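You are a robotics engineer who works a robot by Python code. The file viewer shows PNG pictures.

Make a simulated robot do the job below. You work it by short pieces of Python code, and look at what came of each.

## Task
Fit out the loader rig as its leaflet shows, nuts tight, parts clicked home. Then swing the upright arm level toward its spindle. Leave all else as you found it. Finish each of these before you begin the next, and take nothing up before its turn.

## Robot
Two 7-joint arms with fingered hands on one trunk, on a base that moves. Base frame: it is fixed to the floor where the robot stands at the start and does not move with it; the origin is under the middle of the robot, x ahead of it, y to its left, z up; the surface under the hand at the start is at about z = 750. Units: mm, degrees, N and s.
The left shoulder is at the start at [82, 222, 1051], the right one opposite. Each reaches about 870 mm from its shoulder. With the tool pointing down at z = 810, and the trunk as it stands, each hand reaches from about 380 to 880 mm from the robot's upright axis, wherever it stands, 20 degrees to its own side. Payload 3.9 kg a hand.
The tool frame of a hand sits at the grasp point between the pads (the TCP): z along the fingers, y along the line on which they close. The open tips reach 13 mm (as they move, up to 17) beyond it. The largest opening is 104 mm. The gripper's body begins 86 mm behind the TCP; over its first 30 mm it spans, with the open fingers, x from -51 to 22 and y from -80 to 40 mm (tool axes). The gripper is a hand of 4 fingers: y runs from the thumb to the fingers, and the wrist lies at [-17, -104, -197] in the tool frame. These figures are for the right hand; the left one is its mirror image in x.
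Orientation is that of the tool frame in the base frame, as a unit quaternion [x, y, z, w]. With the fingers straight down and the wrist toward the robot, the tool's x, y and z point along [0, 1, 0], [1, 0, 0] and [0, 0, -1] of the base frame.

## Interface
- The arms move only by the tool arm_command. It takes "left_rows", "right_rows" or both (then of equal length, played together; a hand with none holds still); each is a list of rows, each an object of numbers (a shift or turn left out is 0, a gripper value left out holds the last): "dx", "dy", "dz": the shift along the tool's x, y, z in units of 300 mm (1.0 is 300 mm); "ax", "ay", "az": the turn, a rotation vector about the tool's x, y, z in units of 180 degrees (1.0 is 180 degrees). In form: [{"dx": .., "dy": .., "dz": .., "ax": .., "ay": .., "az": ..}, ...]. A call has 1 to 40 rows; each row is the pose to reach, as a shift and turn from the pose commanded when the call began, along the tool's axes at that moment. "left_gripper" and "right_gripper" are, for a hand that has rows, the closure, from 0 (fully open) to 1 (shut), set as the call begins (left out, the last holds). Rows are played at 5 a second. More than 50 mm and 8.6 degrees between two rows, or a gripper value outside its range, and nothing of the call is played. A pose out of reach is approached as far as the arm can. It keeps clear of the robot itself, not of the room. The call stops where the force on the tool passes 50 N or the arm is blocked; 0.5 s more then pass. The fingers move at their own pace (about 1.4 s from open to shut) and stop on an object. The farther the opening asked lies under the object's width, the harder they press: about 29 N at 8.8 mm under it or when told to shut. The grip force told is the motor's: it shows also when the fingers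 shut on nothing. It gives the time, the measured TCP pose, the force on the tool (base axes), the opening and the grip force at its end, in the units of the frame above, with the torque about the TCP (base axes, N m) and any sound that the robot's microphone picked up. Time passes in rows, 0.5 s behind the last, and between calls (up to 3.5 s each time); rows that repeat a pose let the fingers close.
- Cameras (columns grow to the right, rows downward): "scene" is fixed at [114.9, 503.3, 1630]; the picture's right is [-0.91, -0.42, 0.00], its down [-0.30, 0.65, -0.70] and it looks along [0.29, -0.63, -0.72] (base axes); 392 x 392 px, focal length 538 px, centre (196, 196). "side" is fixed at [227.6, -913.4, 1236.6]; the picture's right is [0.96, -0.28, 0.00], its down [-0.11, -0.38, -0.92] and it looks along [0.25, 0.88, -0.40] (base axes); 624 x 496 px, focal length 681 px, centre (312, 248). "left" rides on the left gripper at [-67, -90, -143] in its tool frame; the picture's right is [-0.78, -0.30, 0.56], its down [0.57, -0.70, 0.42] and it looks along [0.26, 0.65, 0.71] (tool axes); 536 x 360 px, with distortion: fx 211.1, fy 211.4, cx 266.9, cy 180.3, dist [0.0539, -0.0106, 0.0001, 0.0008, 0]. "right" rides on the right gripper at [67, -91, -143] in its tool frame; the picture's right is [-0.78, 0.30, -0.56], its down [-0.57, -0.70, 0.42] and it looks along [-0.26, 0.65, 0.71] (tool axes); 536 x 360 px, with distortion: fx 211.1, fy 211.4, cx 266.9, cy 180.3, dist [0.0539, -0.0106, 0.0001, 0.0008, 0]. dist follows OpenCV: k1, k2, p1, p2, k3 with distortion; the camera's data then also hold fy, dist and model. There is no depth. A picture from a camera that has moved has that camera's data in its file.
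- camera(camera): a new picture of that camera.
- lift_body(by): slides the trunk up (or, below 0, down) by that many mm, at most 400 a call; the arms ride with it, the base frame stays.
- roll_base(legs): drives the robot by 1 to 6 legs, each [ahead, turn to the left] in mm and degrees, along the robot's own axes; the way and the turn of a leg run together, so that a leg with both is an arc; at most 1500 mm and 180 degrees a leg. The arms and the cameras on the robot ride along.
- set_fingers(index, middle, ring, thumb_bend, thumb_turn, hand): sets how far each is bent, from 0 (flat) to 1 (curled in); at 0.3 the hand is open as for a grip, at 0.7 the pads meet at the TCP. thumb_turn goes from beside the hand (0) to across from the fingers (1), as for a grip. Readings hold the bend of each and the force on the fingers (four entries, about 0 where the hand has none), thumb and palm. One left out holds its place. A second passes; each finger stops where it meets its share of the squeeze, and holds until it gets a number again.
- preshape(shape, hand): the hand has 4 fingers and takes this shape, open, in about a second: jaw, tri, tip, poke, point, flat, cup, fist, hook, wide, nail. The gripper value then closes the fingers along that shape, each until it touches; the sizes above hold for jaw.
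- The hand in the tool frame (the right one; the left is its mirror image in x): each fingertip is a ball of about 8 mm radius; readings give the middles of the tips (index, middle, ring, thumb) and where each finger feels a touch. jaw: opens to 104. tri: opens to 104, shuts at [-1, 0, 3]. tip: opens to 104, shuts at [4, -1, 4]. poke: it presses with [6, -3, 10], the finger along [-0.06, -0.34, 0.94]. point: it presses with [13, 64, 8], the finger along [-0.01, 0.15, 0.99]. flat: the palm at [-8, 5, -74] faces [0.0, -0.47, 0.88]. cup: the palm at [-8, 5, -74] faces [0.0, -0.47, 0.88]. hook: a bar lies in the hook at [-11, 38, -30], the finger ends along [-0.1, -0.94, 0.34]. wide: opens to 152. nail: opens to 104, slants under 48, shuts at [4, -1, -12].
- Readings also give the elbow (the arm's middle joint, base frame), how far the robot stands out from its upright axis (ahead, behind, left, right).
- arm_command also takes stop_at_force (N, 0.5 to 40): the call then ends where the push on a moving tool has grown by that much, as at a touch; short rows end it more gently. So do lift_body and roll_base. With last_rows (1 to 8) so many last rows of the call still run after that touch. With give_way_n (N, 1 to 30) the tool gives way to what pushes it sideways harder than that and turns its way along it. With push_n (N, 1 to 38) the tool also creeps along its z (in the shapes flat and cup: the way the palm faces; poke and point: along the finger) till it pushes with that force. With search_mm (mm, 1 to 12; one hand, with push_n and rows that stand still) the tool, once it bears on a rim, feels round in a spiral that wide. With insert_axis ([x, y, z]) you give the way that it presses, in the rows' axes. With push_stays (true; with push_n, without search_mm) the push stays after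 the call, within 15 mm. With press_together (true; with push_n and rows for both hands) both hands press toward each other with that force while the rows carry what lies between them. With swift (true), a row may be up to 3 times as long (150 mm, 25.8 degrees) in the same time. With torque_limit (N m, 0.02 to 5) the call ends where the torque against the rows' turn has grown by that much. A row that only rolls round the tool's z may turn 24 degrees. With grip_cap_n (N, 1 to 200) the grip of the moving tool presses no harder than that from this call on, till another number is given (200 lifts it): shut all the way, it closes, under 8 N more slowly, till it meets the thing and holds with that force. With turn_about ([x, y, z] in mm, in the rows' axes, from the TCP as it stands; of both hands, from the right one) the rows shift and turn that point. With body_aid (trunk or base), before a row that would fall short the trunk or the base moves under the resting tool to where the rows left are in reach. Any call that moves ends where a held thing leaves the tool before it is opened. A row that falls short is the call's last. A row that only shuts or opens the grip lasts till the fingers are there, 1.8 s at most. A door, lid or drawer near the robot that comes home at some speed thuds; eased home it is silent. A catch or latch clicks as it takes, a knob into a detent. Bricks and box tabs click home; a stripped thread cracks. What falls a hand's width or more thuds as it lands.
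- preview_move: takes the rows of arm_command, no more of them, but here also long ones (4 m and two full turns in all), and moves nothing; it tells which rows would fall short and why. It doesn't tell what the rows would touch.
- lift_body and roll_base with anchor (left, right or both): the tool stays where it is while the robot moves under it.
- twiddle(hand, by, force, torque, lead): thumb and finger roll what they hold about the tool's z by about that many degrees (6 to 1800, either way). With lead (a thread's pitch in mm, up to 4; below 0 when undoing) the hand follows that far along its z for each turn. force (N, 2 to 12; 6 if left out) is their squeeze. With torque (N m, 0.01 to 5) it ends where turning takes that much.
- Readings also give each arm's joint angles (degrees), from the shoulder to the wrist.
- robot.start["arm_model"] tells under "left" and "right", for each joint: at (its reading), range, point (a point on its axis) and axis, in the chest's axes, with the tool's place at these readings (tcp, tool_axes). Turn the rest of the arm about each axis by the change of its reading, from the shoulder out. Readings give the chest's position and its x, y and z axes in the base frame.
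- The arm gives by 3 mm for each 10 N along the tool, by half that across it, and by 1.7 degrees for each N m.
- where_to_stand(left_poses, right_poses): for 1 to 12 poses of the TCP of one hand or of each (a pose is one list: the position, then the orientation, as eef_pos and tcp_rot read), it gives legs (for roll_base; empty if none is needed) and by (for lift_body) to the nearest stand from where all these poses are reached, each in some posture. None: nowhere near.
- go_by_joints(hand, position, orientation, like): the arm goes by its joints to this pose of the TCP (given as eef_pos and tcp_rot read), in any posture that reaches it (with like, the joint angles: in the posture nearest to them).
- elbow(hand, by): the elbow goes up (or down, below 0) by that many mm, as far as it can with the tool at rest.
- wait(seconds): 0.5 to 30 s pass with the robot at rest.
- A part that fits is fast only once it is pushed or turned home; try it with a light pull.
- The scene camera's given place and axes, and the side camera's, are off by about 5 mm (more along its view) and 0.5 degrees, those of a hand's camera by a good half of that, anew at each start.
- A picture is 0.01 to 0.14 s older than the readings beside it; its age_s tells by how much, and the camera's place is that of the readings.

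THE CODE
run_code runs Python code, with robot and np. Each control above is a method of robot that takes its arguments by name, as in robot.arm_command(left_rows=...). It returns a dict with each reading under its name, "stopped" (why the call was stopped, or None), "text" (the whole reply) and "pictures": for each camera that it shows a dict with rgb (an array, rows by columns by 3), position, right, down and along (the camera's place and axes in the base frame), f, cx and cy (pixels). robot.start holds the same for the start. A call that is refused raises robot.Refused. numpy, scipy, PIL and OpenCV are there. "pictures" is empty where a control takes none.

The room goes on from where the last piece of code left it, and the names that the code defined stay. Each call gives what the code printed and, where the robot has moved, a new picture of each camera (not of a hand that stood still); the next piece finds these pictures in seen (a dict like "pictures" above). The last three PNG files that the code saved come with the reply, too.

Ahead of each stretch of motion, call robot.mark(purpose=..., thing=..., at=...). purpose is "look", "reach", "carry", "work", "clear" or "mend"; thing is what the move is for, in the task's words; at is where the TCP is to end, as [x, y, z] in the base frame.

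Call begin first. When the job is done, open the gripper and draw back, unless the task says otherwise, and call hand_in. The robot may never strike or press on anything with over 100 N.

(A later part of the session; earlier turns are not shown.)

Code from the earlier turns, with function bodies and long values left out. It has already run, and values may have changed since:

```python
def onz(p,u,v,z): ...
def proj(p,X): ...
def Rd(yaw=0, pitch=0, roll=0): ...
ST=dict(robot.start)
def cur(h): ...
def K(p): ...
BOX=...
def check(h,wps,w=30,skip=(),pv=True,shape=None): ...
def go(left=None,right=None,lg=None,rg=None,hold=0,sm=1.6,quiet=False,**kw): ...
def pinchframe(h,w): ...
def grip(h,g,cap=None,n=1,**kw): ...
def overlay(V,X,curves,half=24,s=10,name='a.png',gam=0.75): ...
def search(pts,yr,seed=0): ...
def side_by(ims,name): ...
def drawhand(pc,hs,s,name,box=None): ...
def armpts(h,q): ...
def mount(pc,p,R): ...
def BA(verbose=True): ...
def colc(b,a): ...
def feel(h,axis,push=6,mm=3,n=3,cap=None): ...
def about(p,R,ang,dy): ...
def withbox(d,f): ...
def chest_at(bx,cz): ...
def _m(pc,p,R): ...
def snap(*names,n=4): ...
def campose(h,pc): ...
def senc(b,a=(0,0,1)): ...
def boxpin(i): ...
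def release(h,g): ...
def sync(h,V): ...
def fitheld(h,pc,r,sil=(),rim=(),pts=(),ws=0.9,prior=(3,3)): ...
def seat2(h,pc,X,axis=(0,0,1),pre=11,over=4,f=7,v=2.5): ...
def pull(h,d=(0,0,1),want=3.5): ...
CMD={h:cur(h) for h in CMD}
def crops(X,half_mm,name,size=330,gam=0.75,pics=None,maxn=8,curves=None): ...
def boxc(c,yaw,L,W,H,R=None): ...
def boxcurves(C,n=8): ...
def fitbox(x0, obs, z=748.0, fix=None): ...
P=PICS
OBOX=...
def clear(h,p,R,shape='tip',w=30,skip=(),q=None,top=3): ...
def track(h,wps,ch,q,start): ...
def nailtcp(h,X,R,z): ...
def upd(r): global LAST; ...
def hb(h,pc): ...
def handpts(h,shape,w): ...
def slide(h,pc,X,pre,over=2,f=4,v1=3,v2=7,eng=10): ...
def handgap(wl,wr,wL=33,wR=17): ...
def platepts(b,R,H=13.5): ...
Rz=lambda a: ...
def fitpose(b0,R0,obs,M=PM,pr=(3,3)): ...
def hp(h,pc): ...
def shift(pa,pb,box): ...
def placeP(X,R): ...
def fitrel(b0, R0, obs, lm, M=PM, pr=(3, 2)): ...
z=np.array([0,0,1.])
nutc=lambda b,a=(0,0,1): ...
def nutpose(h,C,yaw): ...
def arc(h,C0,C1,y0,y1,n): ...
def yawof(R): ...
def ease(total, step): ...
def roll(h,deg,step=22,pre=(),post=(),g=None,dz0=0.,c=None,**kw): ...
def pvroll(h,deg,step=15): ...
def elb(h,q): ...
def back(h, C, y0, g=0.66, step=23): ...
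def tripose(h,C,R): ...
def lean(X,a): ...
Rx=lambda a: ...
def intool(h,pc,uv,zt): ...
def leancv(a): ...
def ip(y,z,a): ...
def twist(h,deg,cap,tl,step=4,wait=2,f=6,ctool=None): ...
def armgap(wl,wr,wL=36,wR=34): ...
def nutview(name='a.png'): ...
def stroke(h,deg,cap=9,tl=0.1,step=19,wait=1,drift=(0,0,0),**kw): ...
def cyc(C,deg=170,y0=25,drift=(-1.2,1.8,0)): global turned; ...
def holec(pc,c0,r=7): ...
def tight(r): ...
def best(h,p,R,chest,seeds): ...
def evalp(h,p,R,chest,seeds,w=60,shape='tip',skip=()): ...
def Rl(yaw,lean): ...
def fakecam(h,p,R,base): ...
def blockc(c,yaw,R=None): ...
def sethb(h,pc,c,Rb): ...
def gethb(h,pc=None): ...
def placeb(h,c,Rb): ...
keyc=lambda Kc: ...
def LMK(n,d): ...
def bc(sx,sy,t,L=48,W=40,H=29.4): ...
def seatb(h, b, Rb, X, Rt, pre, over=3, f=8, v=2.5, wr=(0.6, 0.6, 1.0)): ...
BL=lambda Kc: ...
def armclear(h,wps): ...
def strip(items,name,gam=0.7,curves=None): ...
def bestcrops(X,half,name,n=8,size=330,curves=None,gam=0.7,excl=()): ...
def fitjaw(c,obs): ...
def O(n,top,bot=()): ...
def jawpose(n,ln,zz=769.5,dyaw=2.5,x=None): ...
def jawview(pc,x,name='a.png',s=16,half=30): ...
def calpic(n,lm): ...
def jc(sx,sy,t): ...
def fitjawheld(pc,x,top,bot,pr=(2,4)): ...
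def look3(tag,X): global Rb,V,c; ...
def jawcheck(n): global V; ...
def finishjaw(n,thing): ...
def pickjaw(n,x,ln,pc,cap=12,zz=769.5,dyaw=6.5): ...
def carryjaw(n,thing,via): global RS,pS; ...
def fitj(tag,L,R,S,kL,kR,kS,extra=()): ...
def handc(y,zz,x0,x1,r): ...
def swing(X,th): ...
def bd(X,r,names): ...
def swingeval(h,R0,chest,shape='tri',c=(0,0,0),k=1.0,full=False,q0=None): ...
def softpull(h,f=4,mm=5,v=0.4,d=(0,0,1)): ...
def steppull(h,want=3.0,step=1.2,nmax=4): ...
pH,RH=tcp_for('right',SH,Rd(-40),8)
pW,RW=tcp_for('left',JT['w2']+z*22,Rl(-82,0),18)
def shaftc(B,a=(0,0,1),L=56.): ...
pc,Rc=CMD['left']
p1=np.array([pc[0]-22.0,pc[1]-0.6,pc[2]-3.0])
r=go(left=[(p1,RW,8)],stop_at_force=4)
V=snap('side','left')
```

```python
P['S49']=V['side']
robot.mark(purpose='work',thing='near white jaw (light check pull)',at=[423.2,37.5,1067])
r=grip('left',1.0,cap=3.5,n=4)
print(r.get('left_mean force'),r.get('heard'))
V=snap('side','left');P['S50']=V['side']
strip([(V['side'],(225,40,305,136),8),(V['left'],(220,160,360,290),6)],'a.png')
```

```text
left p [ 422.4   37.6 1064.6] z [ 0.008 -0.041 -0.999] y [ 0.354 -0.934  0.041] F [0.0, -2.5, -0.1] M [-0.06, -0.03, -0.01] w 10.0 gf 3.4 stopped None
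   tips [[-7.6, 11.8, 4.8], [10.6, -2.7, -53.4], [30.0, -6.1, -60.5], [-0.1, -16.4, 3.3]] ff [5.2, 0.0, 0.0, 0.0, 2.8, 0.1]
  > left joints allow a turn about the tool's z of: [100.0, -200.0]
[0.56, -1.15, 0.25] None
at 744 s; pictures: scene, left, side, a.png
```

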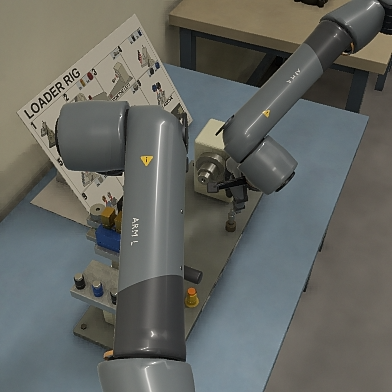

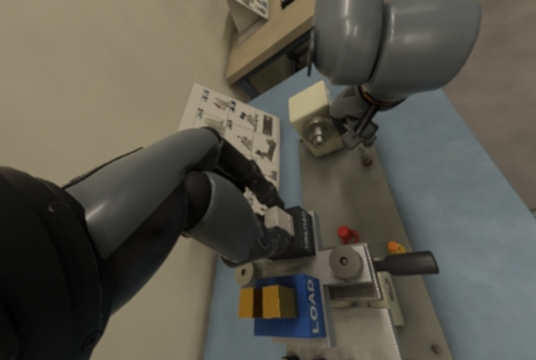

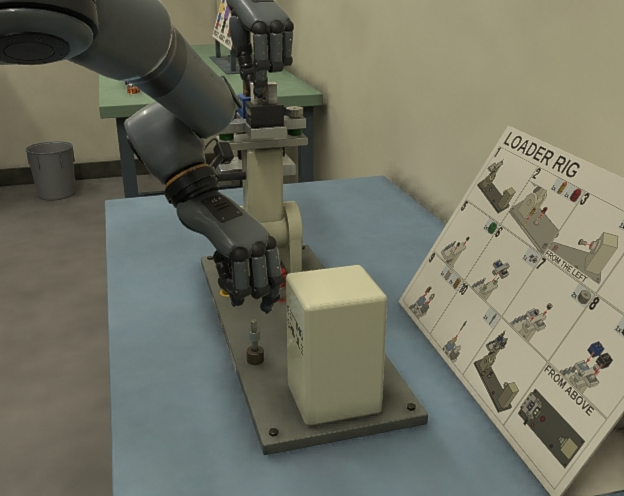

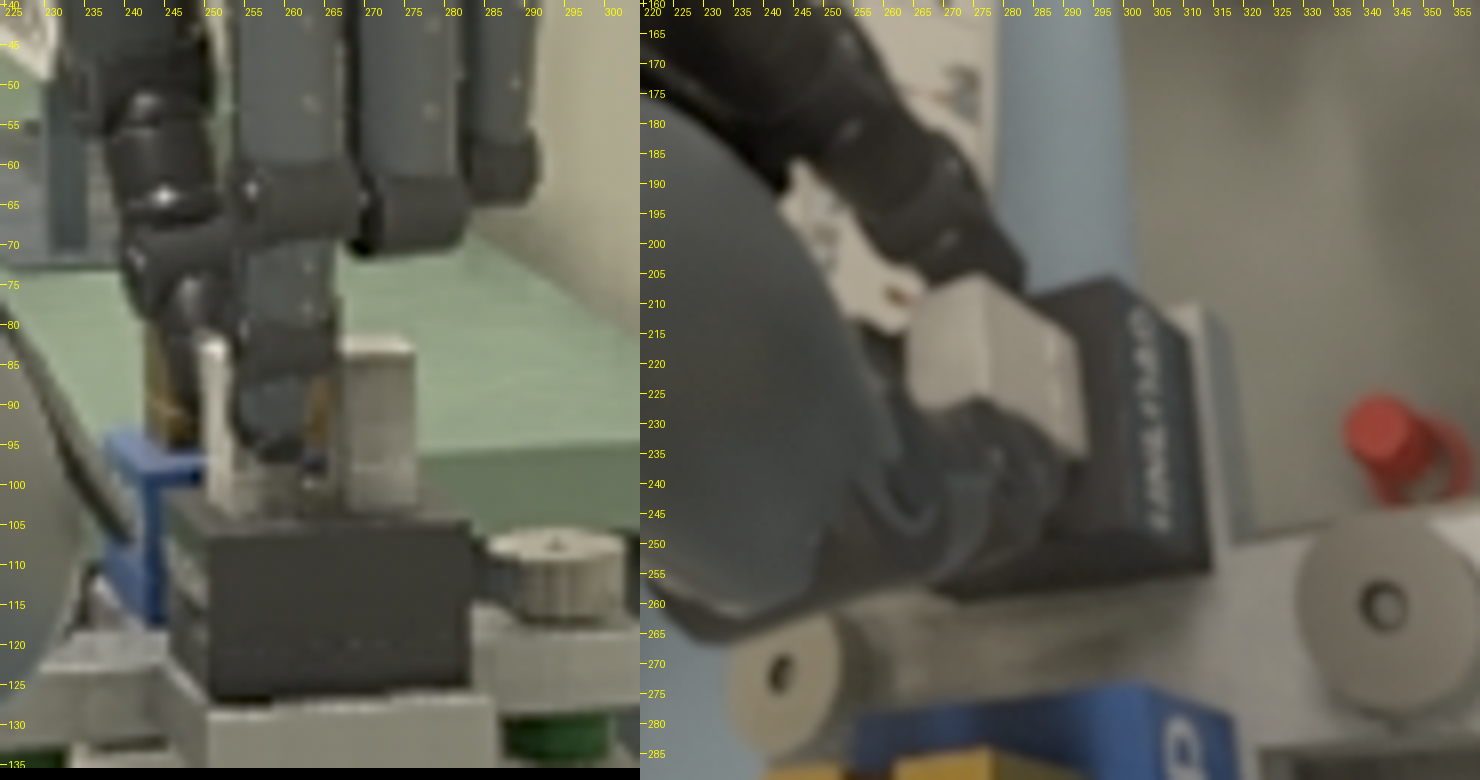

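```python
pc,Rc=CMD['left'];CMD['left']=(pc+np.array([0.1,-0.5,0]),Rc)
f=steppull('left',1.2,1.0,4)
V=snap('side','left')
strip([(P['S50'],(235,60,295,136),9),(V['side'],(235,60,295,136),9),(V['left'],(240,180,340,270),7)],'a.png')
print(ST['left_finger forces'],ST['left_gripper_width'])
```

```text
0 mean F [0.49, -2.55, -0.12] moved [0.  0.  0.3] None
1 mean F [0.58, -3.0, -2.12] moved [ 0.5 -1.3  1. ] None
[5.1, 0.0, 0.1, 0.1, 2.3, 0.0] 9.9
at 745 s; pictures: scene, side, a.png
```

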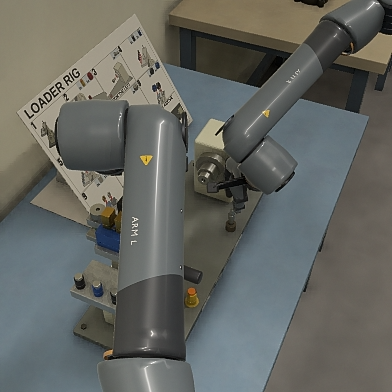

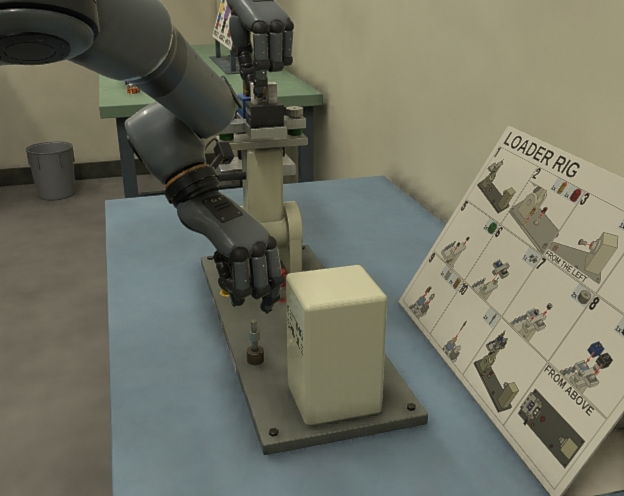

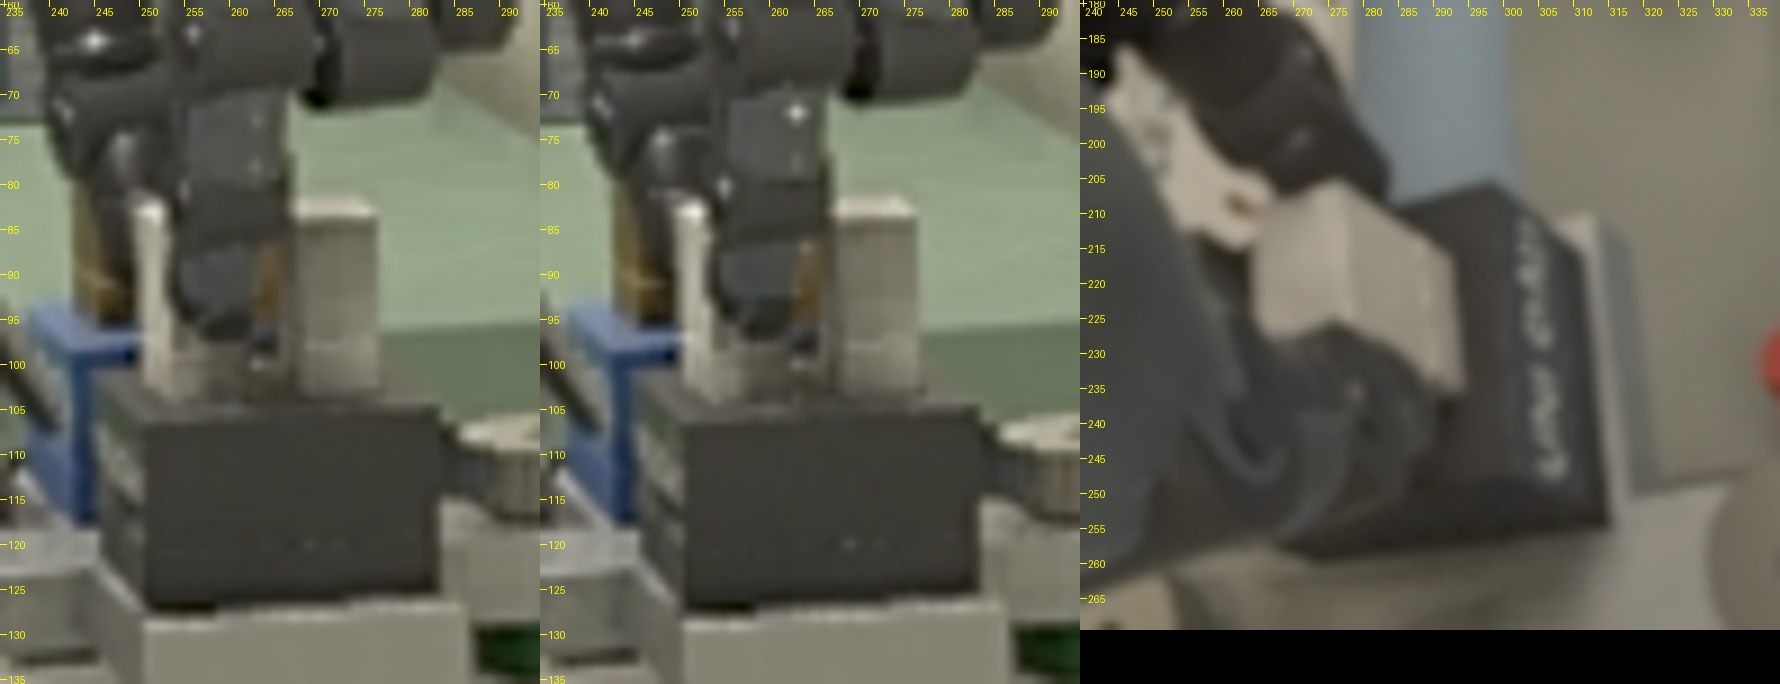

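```python
print(BOX.keys(),OBOX.keys())
print(pH,RH,yawof(RH),CMD['right'][0])
```

```text
dict_keys(['plate', 'brN', 'brF', 'arm', 'top', 'studN', 'studF', 'side', 'handle', 'head', 'flange', 'nose', 'shaft', 'ped', 'table', 'lamp', 'holder', 'collet', 's2', 's1', 's3', 's4', 'gF', 'gN', 'bar', 'wing', 'LOADon', 'LOADk', 'UNon', 'UNk', 'Jb1', 'Jb2', 'Jw2', 'Jw1']) dict_keys([])
[ 357.4271725  -195.97501374  819.63615544] Rotation.from_matrix(array([[ 0.83456754,  0.54899874,  0.04579752],
                            [ 0.55064046, -0.83385749, -0.03842868],
                            [ 0.01709131,  0.0572893 , -0.99821131]])) -56.63971772284358 [ 357.1363035  -196.18500824  852.02169327]
at 745 s; pictures: none, as the robot has not moved
```

```python
V=snap('side','right',n=8)
strip([(V['right'],(135,10,265,100),9),(V['right'],(195,215,245,265),12)],'a.png',gam=0.6)
strip([(V['side'],(425,275,545,400),8),(V['side'],(235,305,275,375),12)],'b.png',gam=0.7)
wl=[(CMD['left'][0]+z*34,RW,16),(np.array([445,150,1110.]),RW),(np.array([460,245,1090.]),Rd(-75))]
check('left',wl,w=33,pv=True)
wr=[(pH,RH,10)]
check('right',wr,w=23,skip=('shaft','holder'))
print(armgap(wl,wr,33,23))
```

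```text
left 9 rows; q end [ 75.  74. -42.  87. 120. -87. -38.] err 0.0 min margin 28 [(4.2, 'Jw1', 0, [0, -24, 2]), (9.7, 'Jw2', 0, [-7, 24, 4]), (16.3, 'UNk', 0, [0, -24, 2]), (20.9, 'Jb2', 1, [0, -24, 2])]
every row is in reach
left fingertips at the last pose, as now bent (base frame): [[455.0, 231.0, 1085.0], [469.0, 251.0, 1143.0], [487.0, 259.0, 1150.0], [455.0, 261.0, 1088.0]]
right 5 rows; q end [ 101.   61. -110.  115. -114.   85.  -45.] err 0.0 min margin 28 [(13.8, 'nose', 3, [13, 37, -42]), (16.5, 'flange', 0, [13, 37, -42]), (20.5, 'collet', 2, [13, 37, -42])]
every row is in reach
right fingertips at the last pose, as now bent (base frame): [[374.0, -207.0, 817.0], [344.0, -198.0, 865.0], [325.0, -204.0, 872.0], [345.0, -178.0, 815.0]]
[102. 108. 119. 150. 190. 228. 262. 292. 303.]
at 745 s; pictures: scene, side, a.png, b.png
```

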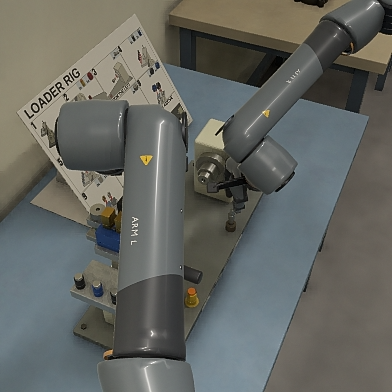

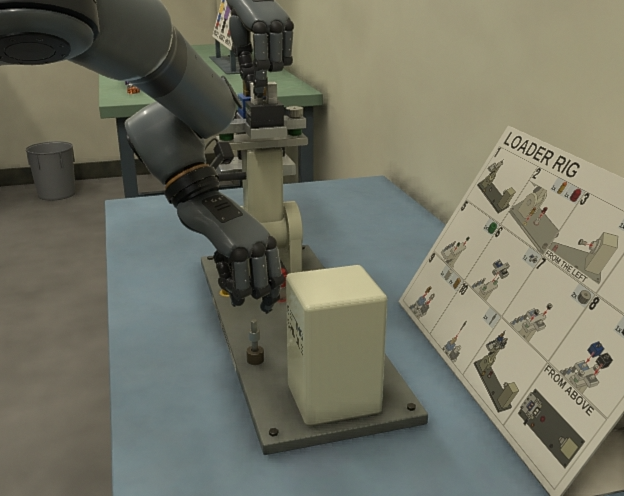

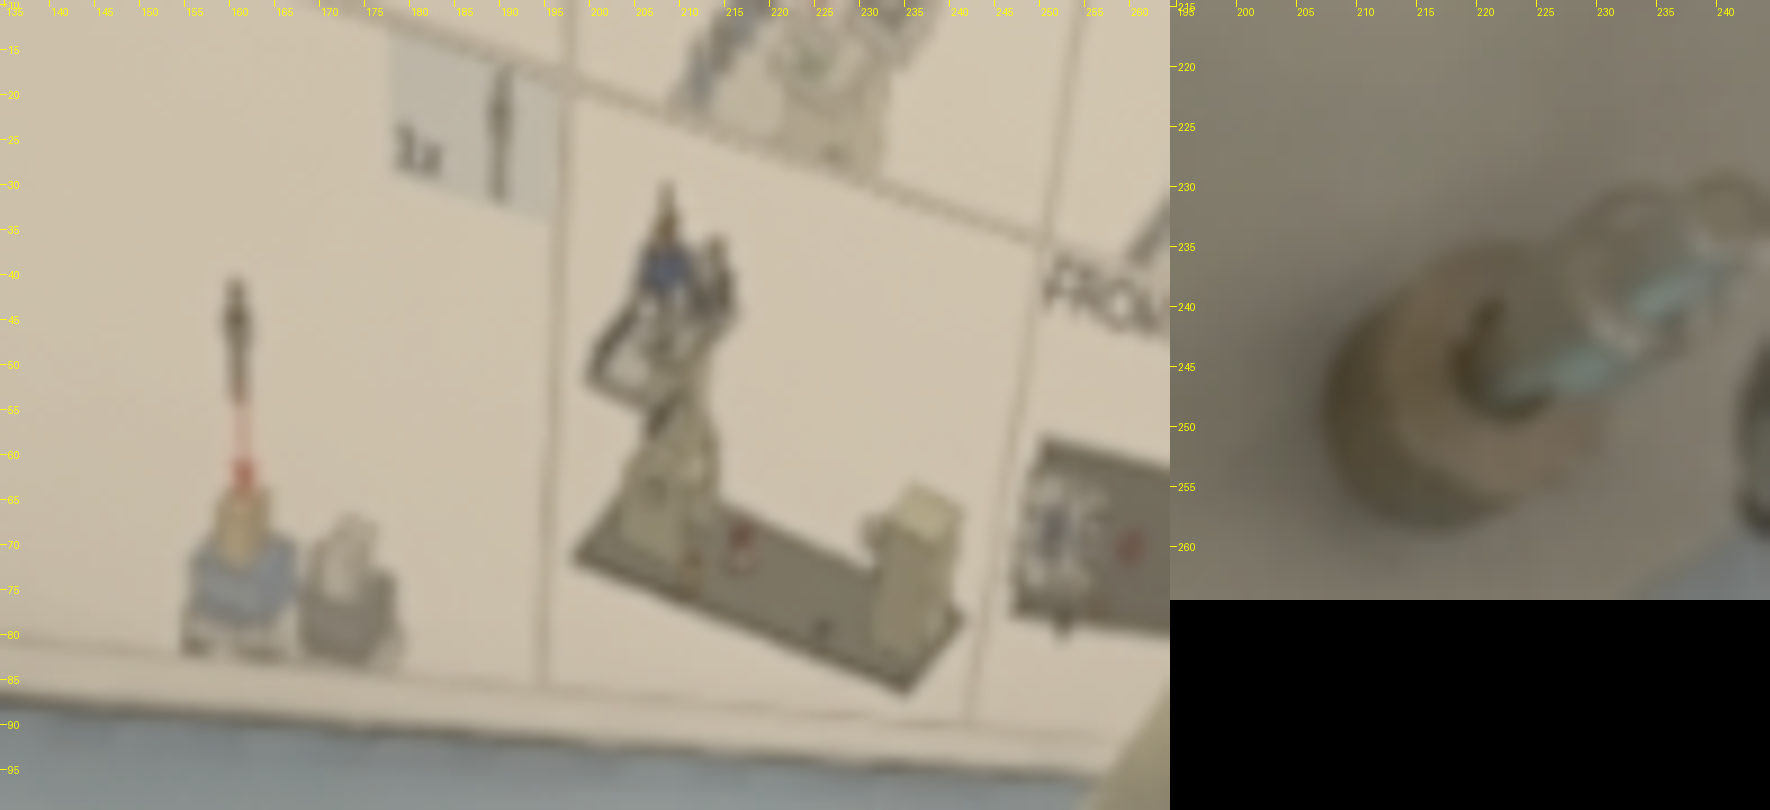

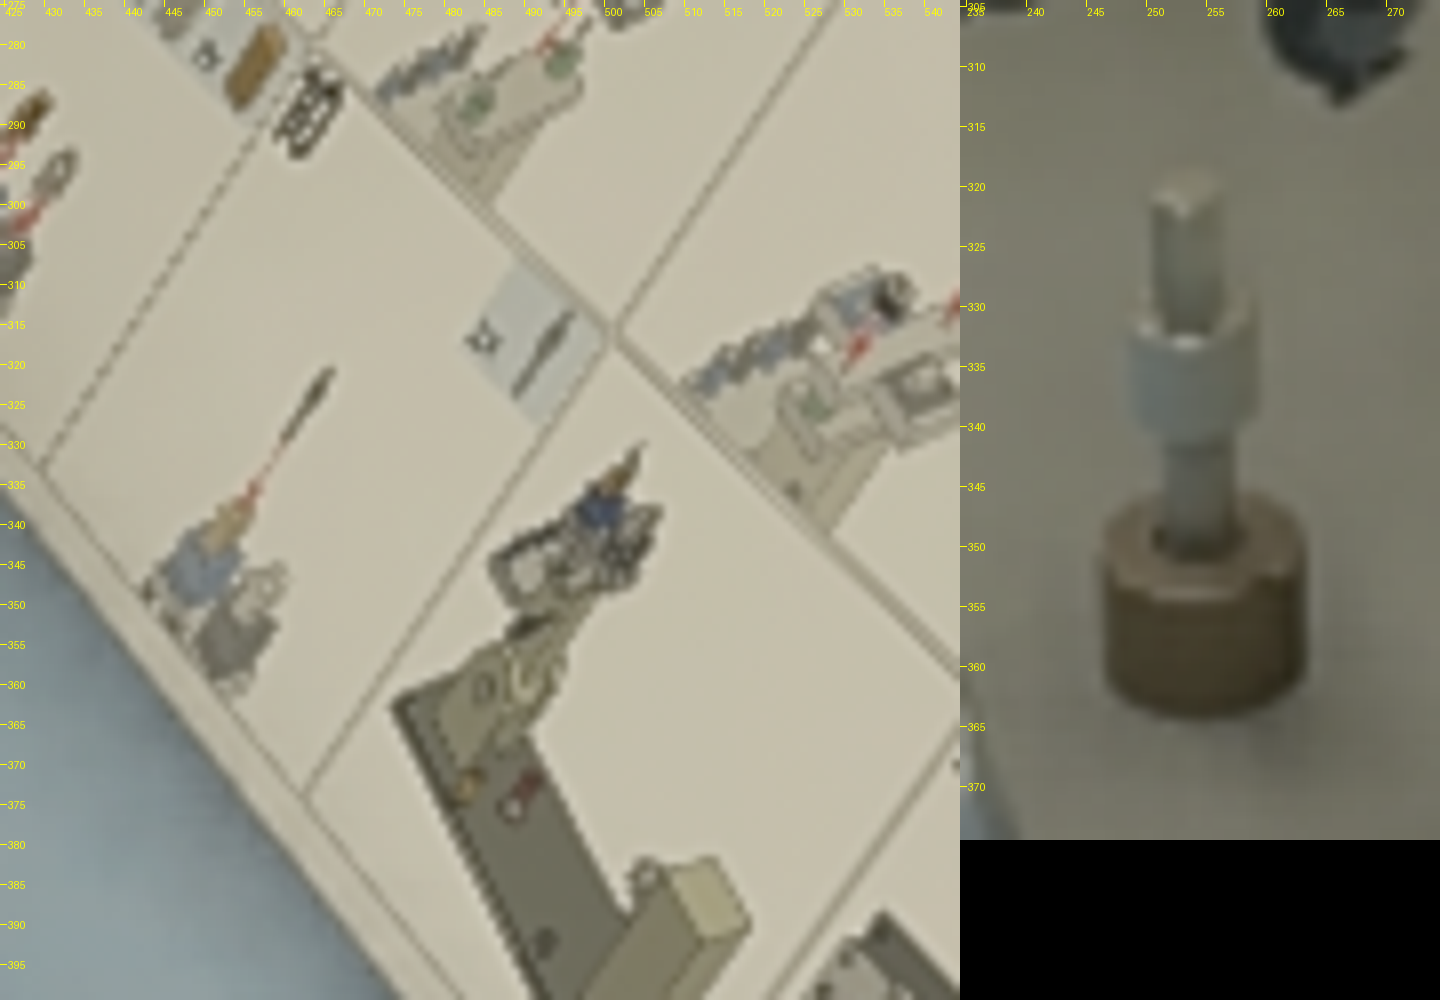

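View /workdir/runs/start0/a.png

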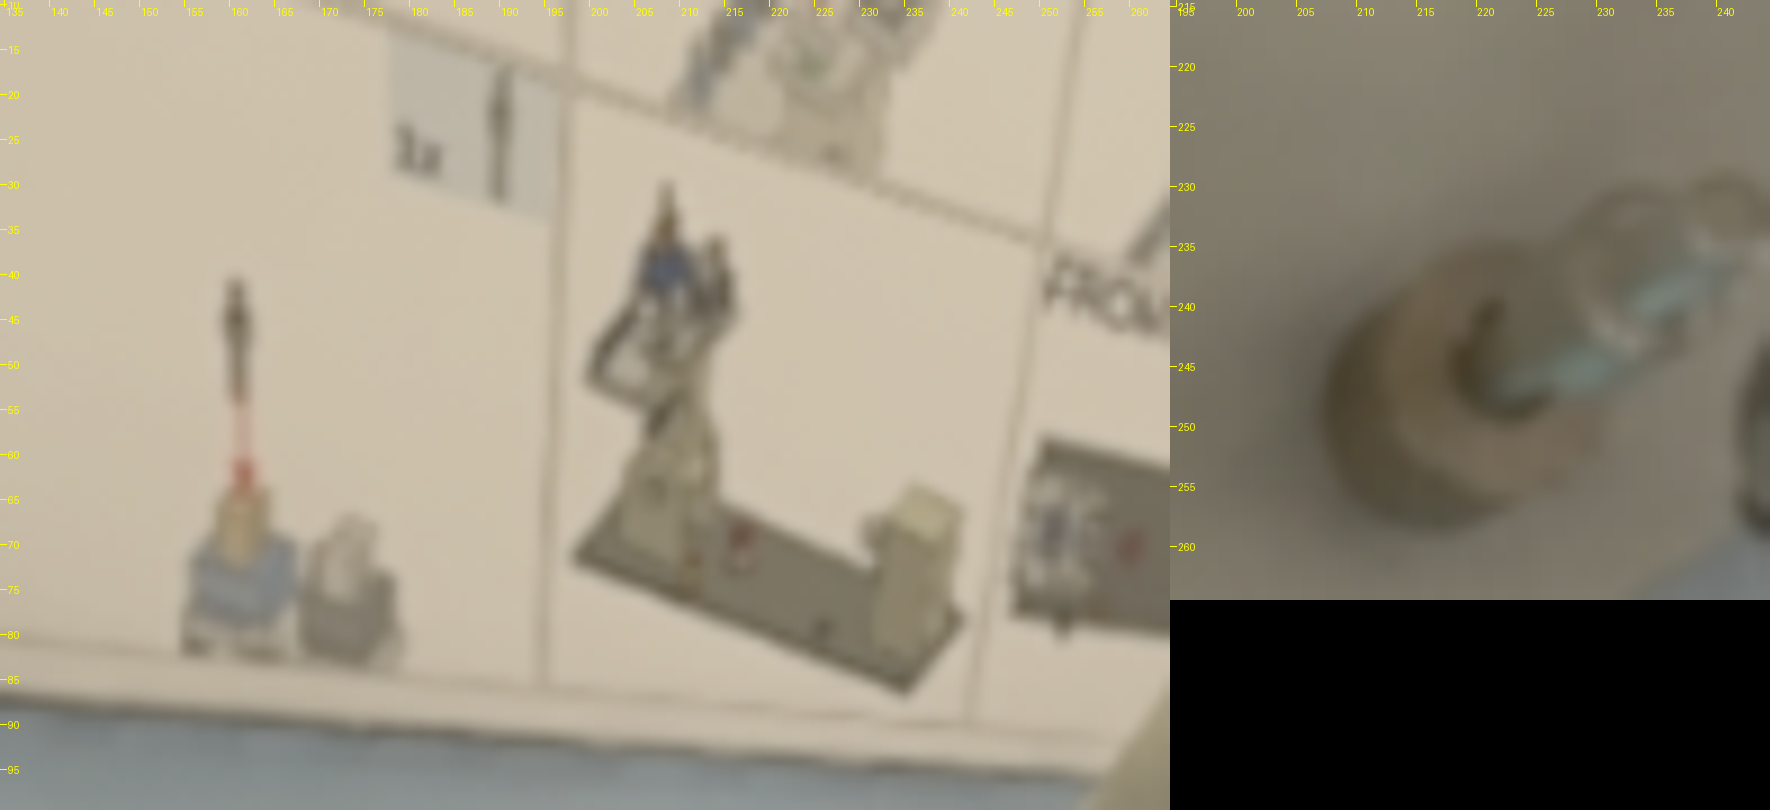

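View /workdir/runs/start0/b.png

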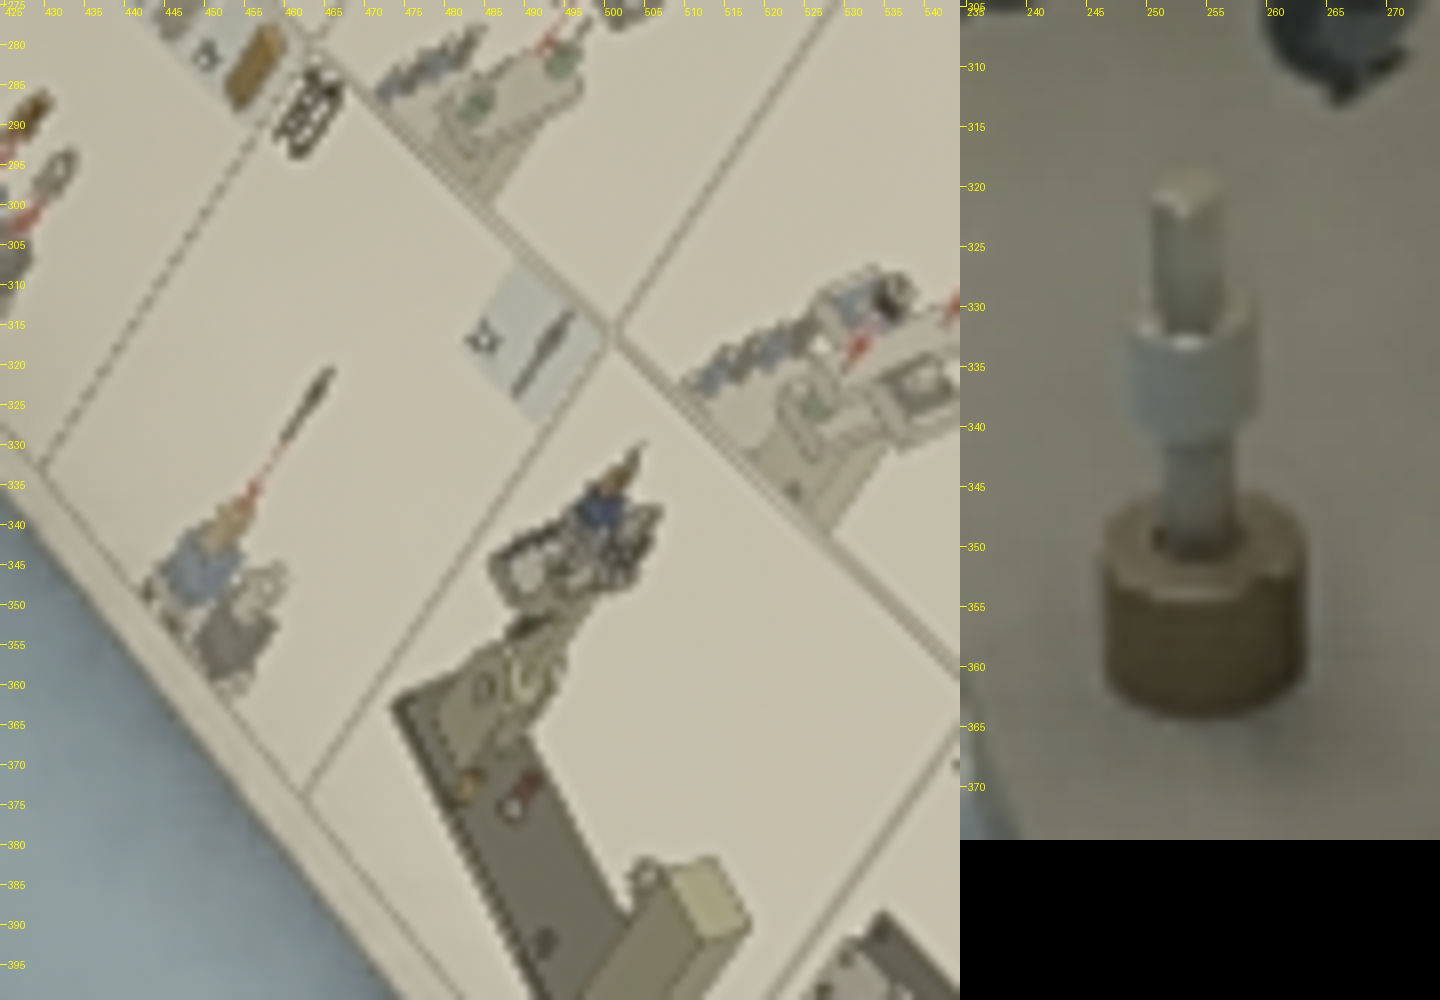

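```python
robot.mark(purpose='clear',thing='near white jaw',at=[460,245,1090])
grip('left',0.68)
robot.mark(purpose='reach',thing='shaft',at=pH.round(1).tolist())
wl=[(CMD['left'][0]+z*34,RW,14),(np.array([445,150,1110.]),RW),(np.array([460,245,1090.]),Rd(-75))]
r=go(left=wl,right=[(pH,RH,10)])
V=snap('side','right','left',n=6)
overlay({k:V[k] for k in('side','right')},np.array([360.2,-193.2,806]),shaftc((360.2,-193.2,765)),half=26,s=12)
strip([(P['S44'],(230,66,292,136),9),(V['side'],(230,66,292,136),9)],'b.png')
print(shift(P['S44'],V['side'],(230,66,292,136)))
p,R=cur('right');print((p+R.apply(ST['right_fingertips'])).round(1))
```

```text
left p [ 423.    38.5 1066.6] z [ 0.008 -0.041 -0.999] y [ 0.354 -0.934  0.041] F [0.0, 0.2, -0.1] M [-0.01, 0.03, 0.01] w 32.6 gf 0.0 stopped None
   tips [[-8.7, 24.1, 4.3], [10.8, -3.5, -45.3], [29.9, -7.4, -53.9], [0.6, -24.8, 4.0]] ff [0.0, 0.0, 0.1, 0.2, 0.0, 0.0]
  > left joints allow a turn about the tool's z of: [90.0, -200.0]
left p [ 460.2  243.5 1090.5] z [-0.002 -0.    -1.   ] y [ 0.264 -0.965 -0.   ] F [0.6, -0.4, -0.6] M [0.02, 0.02, -0.01] w 32.6 gf 0.0 stopped None
   err [ 0.2 -1.5  0.5] [-0.01  0.11  0.29] q [73.1, 72.8, -40.0, 87.6, 118.3, -87.7, -36.9]
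right p [ 355.9 -195.1  819.4] z [ 0.044 -0.035 -0.998] y [ 0.547 -0.835  0.053] F [-0.4, -0.7, 0.4] M [0.03, 0.02, 0.01] w 23.3 gf 0.1 stopped None
   err [-1.5  0.9 -0.2] [ 0.21  0.11 -0.14] q [99.7, 60.9, -108.9, 114.7, -114.8, 85.4, -45.4]
  > left joints allow a turn about the tool's z of: [50.0, -220.0]
  > right joints allow a turn about the tool's z of: [250.0, -80.0]
(array([ 0.02, -0.07], dtype=float32), 0.844)
[[ 372.9 -207.   816.8]
 [ 342.8 -197.   865.1]
 [ 324.9 -203.6  873. ]
 [ 345.  -177.5  815.3]]
at 749 s; pictures: scene, right, left, side, a.png, b.png
```

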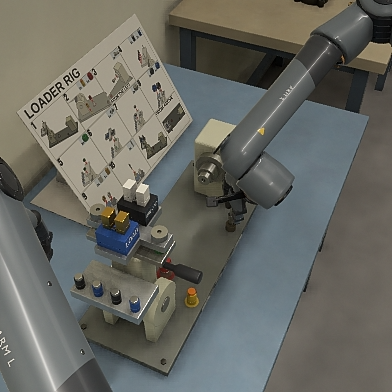

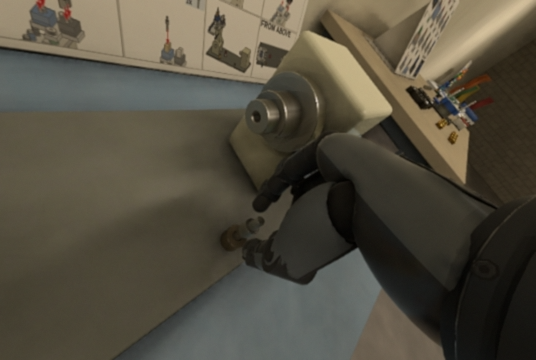

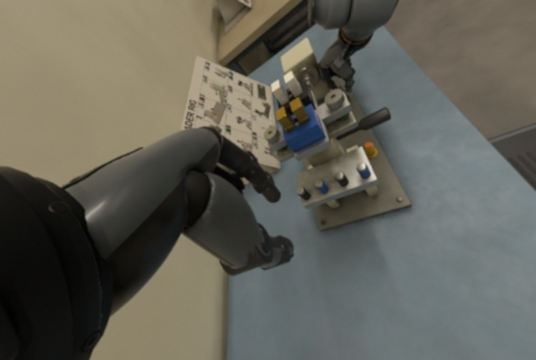

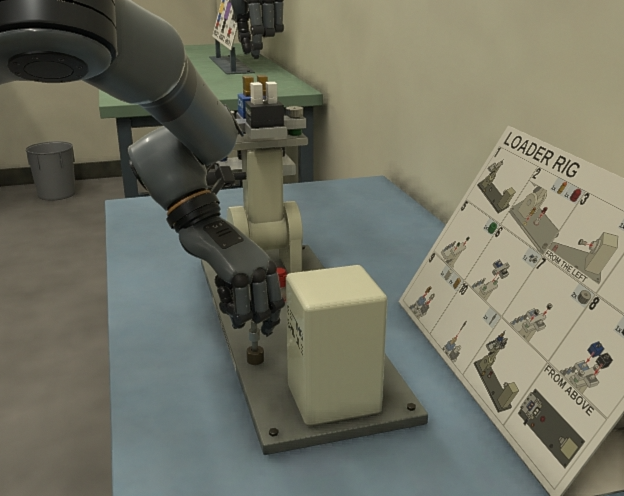

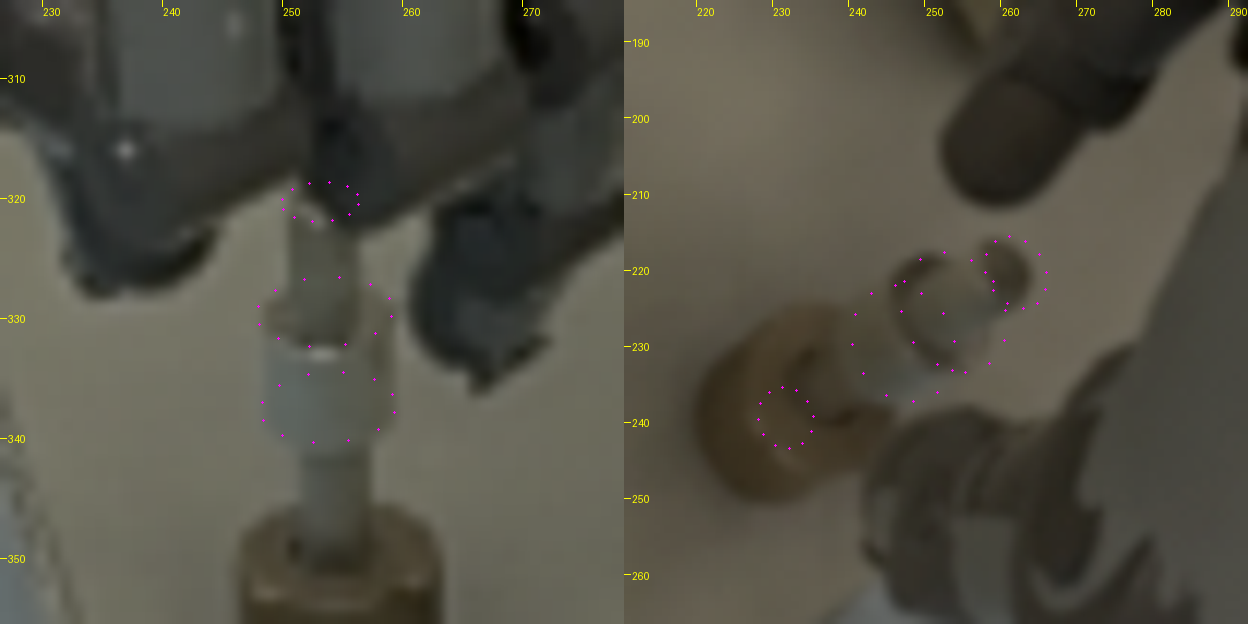

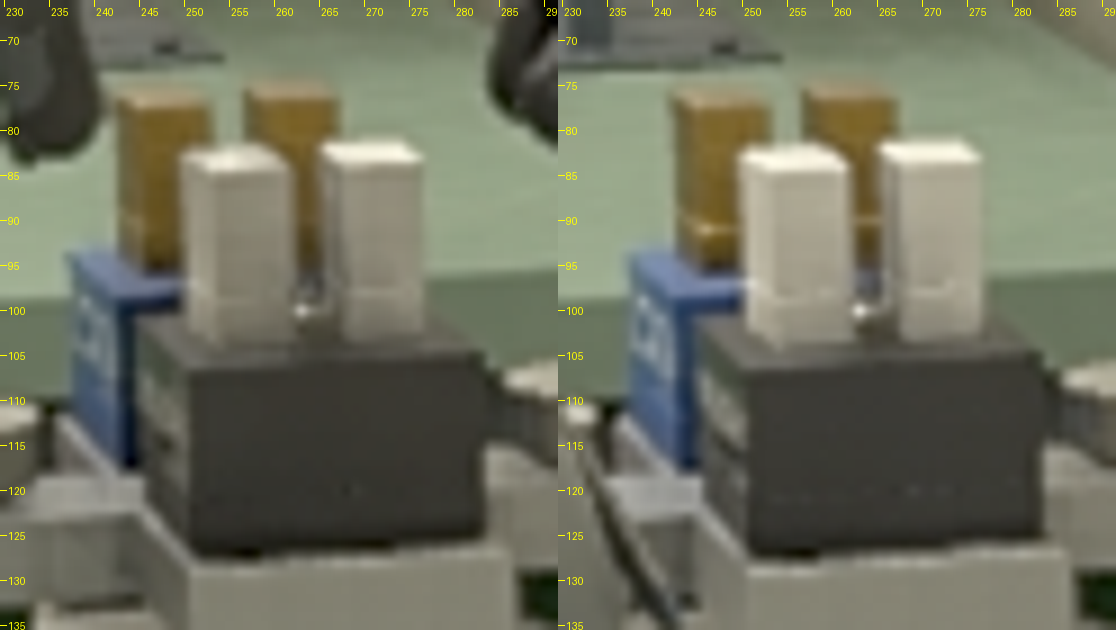

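```python
P['R50']=V['right'];P['L50']=V['left'];P['S51']=V['side']
strip([(V['right'],(235,190,285,255),16)],'a.png',gam=0.55)
pm,Rm=campose('right',V['right'])
for uv,zz in (((259.7,220.5),821),((252.5,225.5),808)):
    X=onz(K(V['right']),*uv,zz);t=Rm.inv().apply(X-pm);c,F=pinchframe('right',8);print(X.round(1),'tool',t.round(1),'pinch',F.inv().apply(t-c).round(1))
print(pm,ST['right_fingertips'])
T=np.array(ST['right_fingertips']);print(proj(K(V['right']),Rm.apply(T)+pm).round(1))
```

```text
[ 361.  -190.9  821. ] tool [ 6.5 -1.1 -1.3] pinch [ 2.6  0.4 -5. ]
[ 360.7 -191.8  808. ] tool [ 5.5 -1.2 11.7] pinch [1.7 0.8 8. ]
[ 356.26889091 -195.40093586  819.60132591] [[7.6, 19.1, 3.8], [-11.2, -3.1, -46.1], [-29.6, -7.0, -54.6], [0.5, -20.9, 3.0]]
[[262.9 202.8]
 [314.1 217.9]
 [342.7 233.8]
 [254.6 247.3]]
at 749 s; pictures: a.png
```

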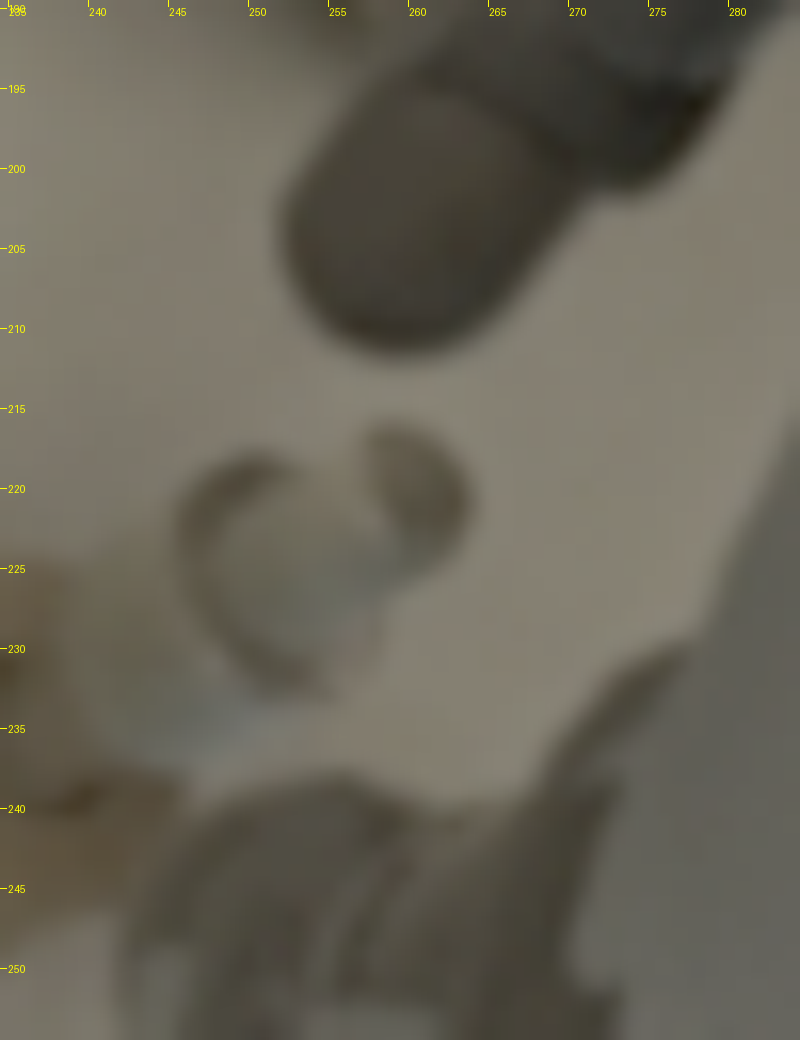

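View /workdir/runs/start0/a.png

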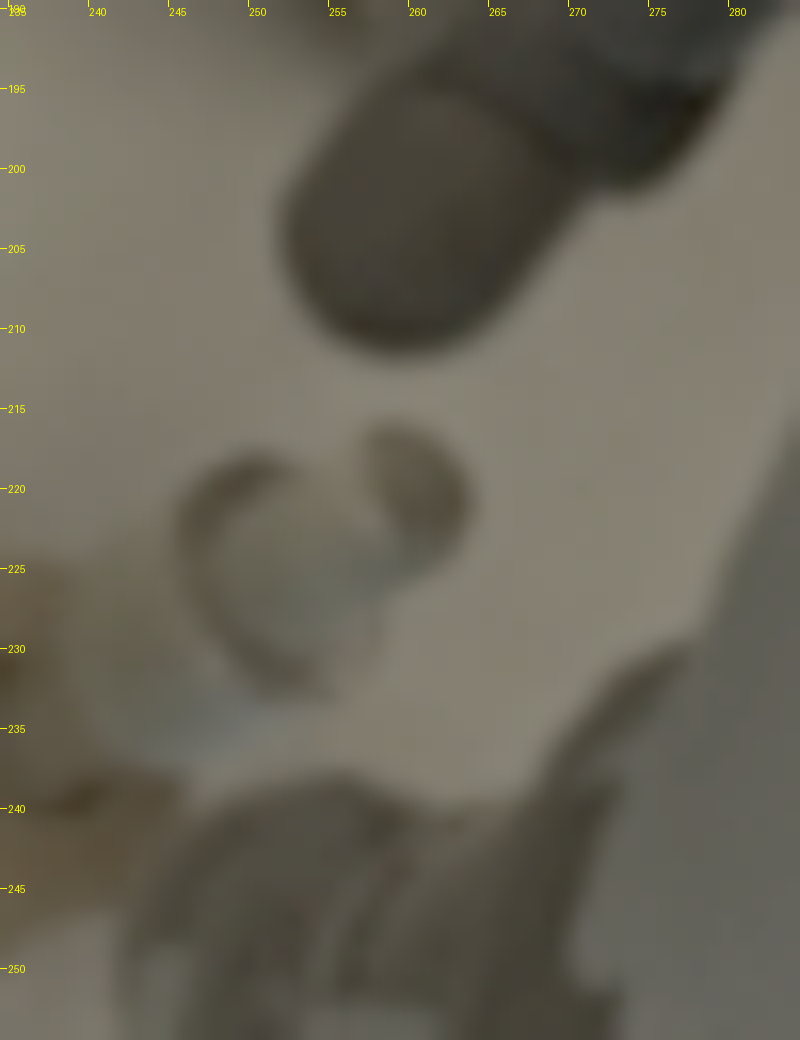

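```python
robot.mark(purpose='reach',thing='shaft',at=pH.round(1).tolist())
c,F=pinchframe('right',8);ex=(Rm*F).apply([1,0,0]);print(ex)
r=go(right=[(CMD['right'][0]+ex*1.3,CMD['right'][1])],rg=1.0,grip_cap_n=14,hold=3)
print(ST['right_fingertips'],ST['right_finger forces'],ST.get('right_mean force'),ST.get('right_touch'))
V=snap('side','right',n=6)
overlay({k:V[k] for k in('side','right')},np.array([360.2,-193.2,806]),shaftc((360.2,-193.2,765)),half=26,s=12)
```

```text
[0.64326933 0.7656379  0.00178216]
right p [ 357.6 -195.3  820.8] z [ 0.046 -0.036 -0.998] y [ 0.549 -0.834  0.056] F [0.8, -0.8, 0.3] M [-0.04, 0.04, -0.04] w 3.1 gf 6.8 stopped None
   err [-0.1 -0.7  1.3] [ 0.04 -0.08  0.06] q [99.7, 60.7, -108.7, 114.5, -114.6, 85.5, -45.5]
  > right joints allow a turn about the tool's z of: [250.0, -80.0]
[[6.5, 7.4, 4.0], [-11.3, -2.1, -56.7], [-30.4, -5.1, -63.3], [-1.0, -10.1, 2.1]] [6.7, 0.1, 0.0, 0.1, 6.1, 0.1] [0.2, -0.32, 0.32] [[6.2, 3.0, 5.6], None, None, [3.0, -4.9, 3.1]]
at 752 s; pictures: scene, right, side, a.png
```

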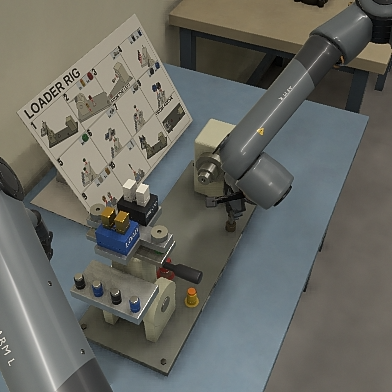

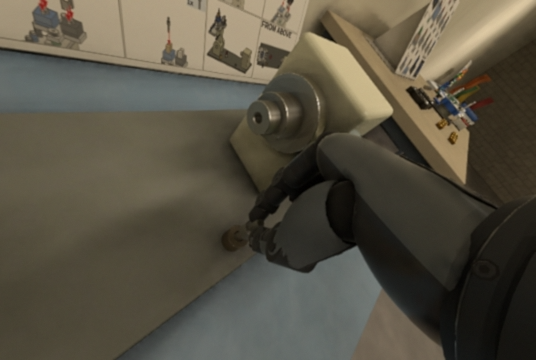

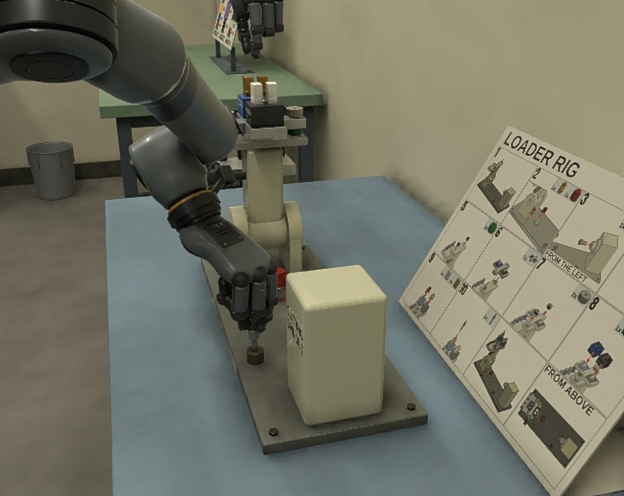

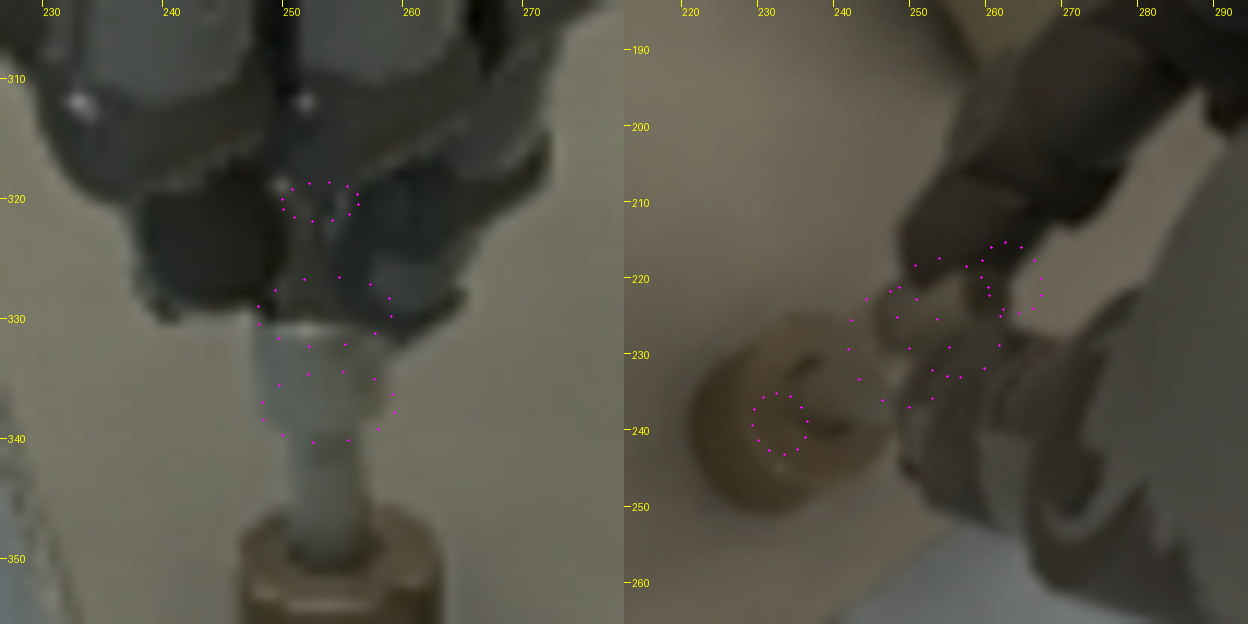

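```python
r=robot.camera(camera='right')
print(r['text'][:1500])
strip([(V['right'],(235,195,285,255),16),(V['side'],(232,305,275,365),16)],'a.png',gam=0.5)
```

```text
taken
at 752 s; pictures: a.png
```

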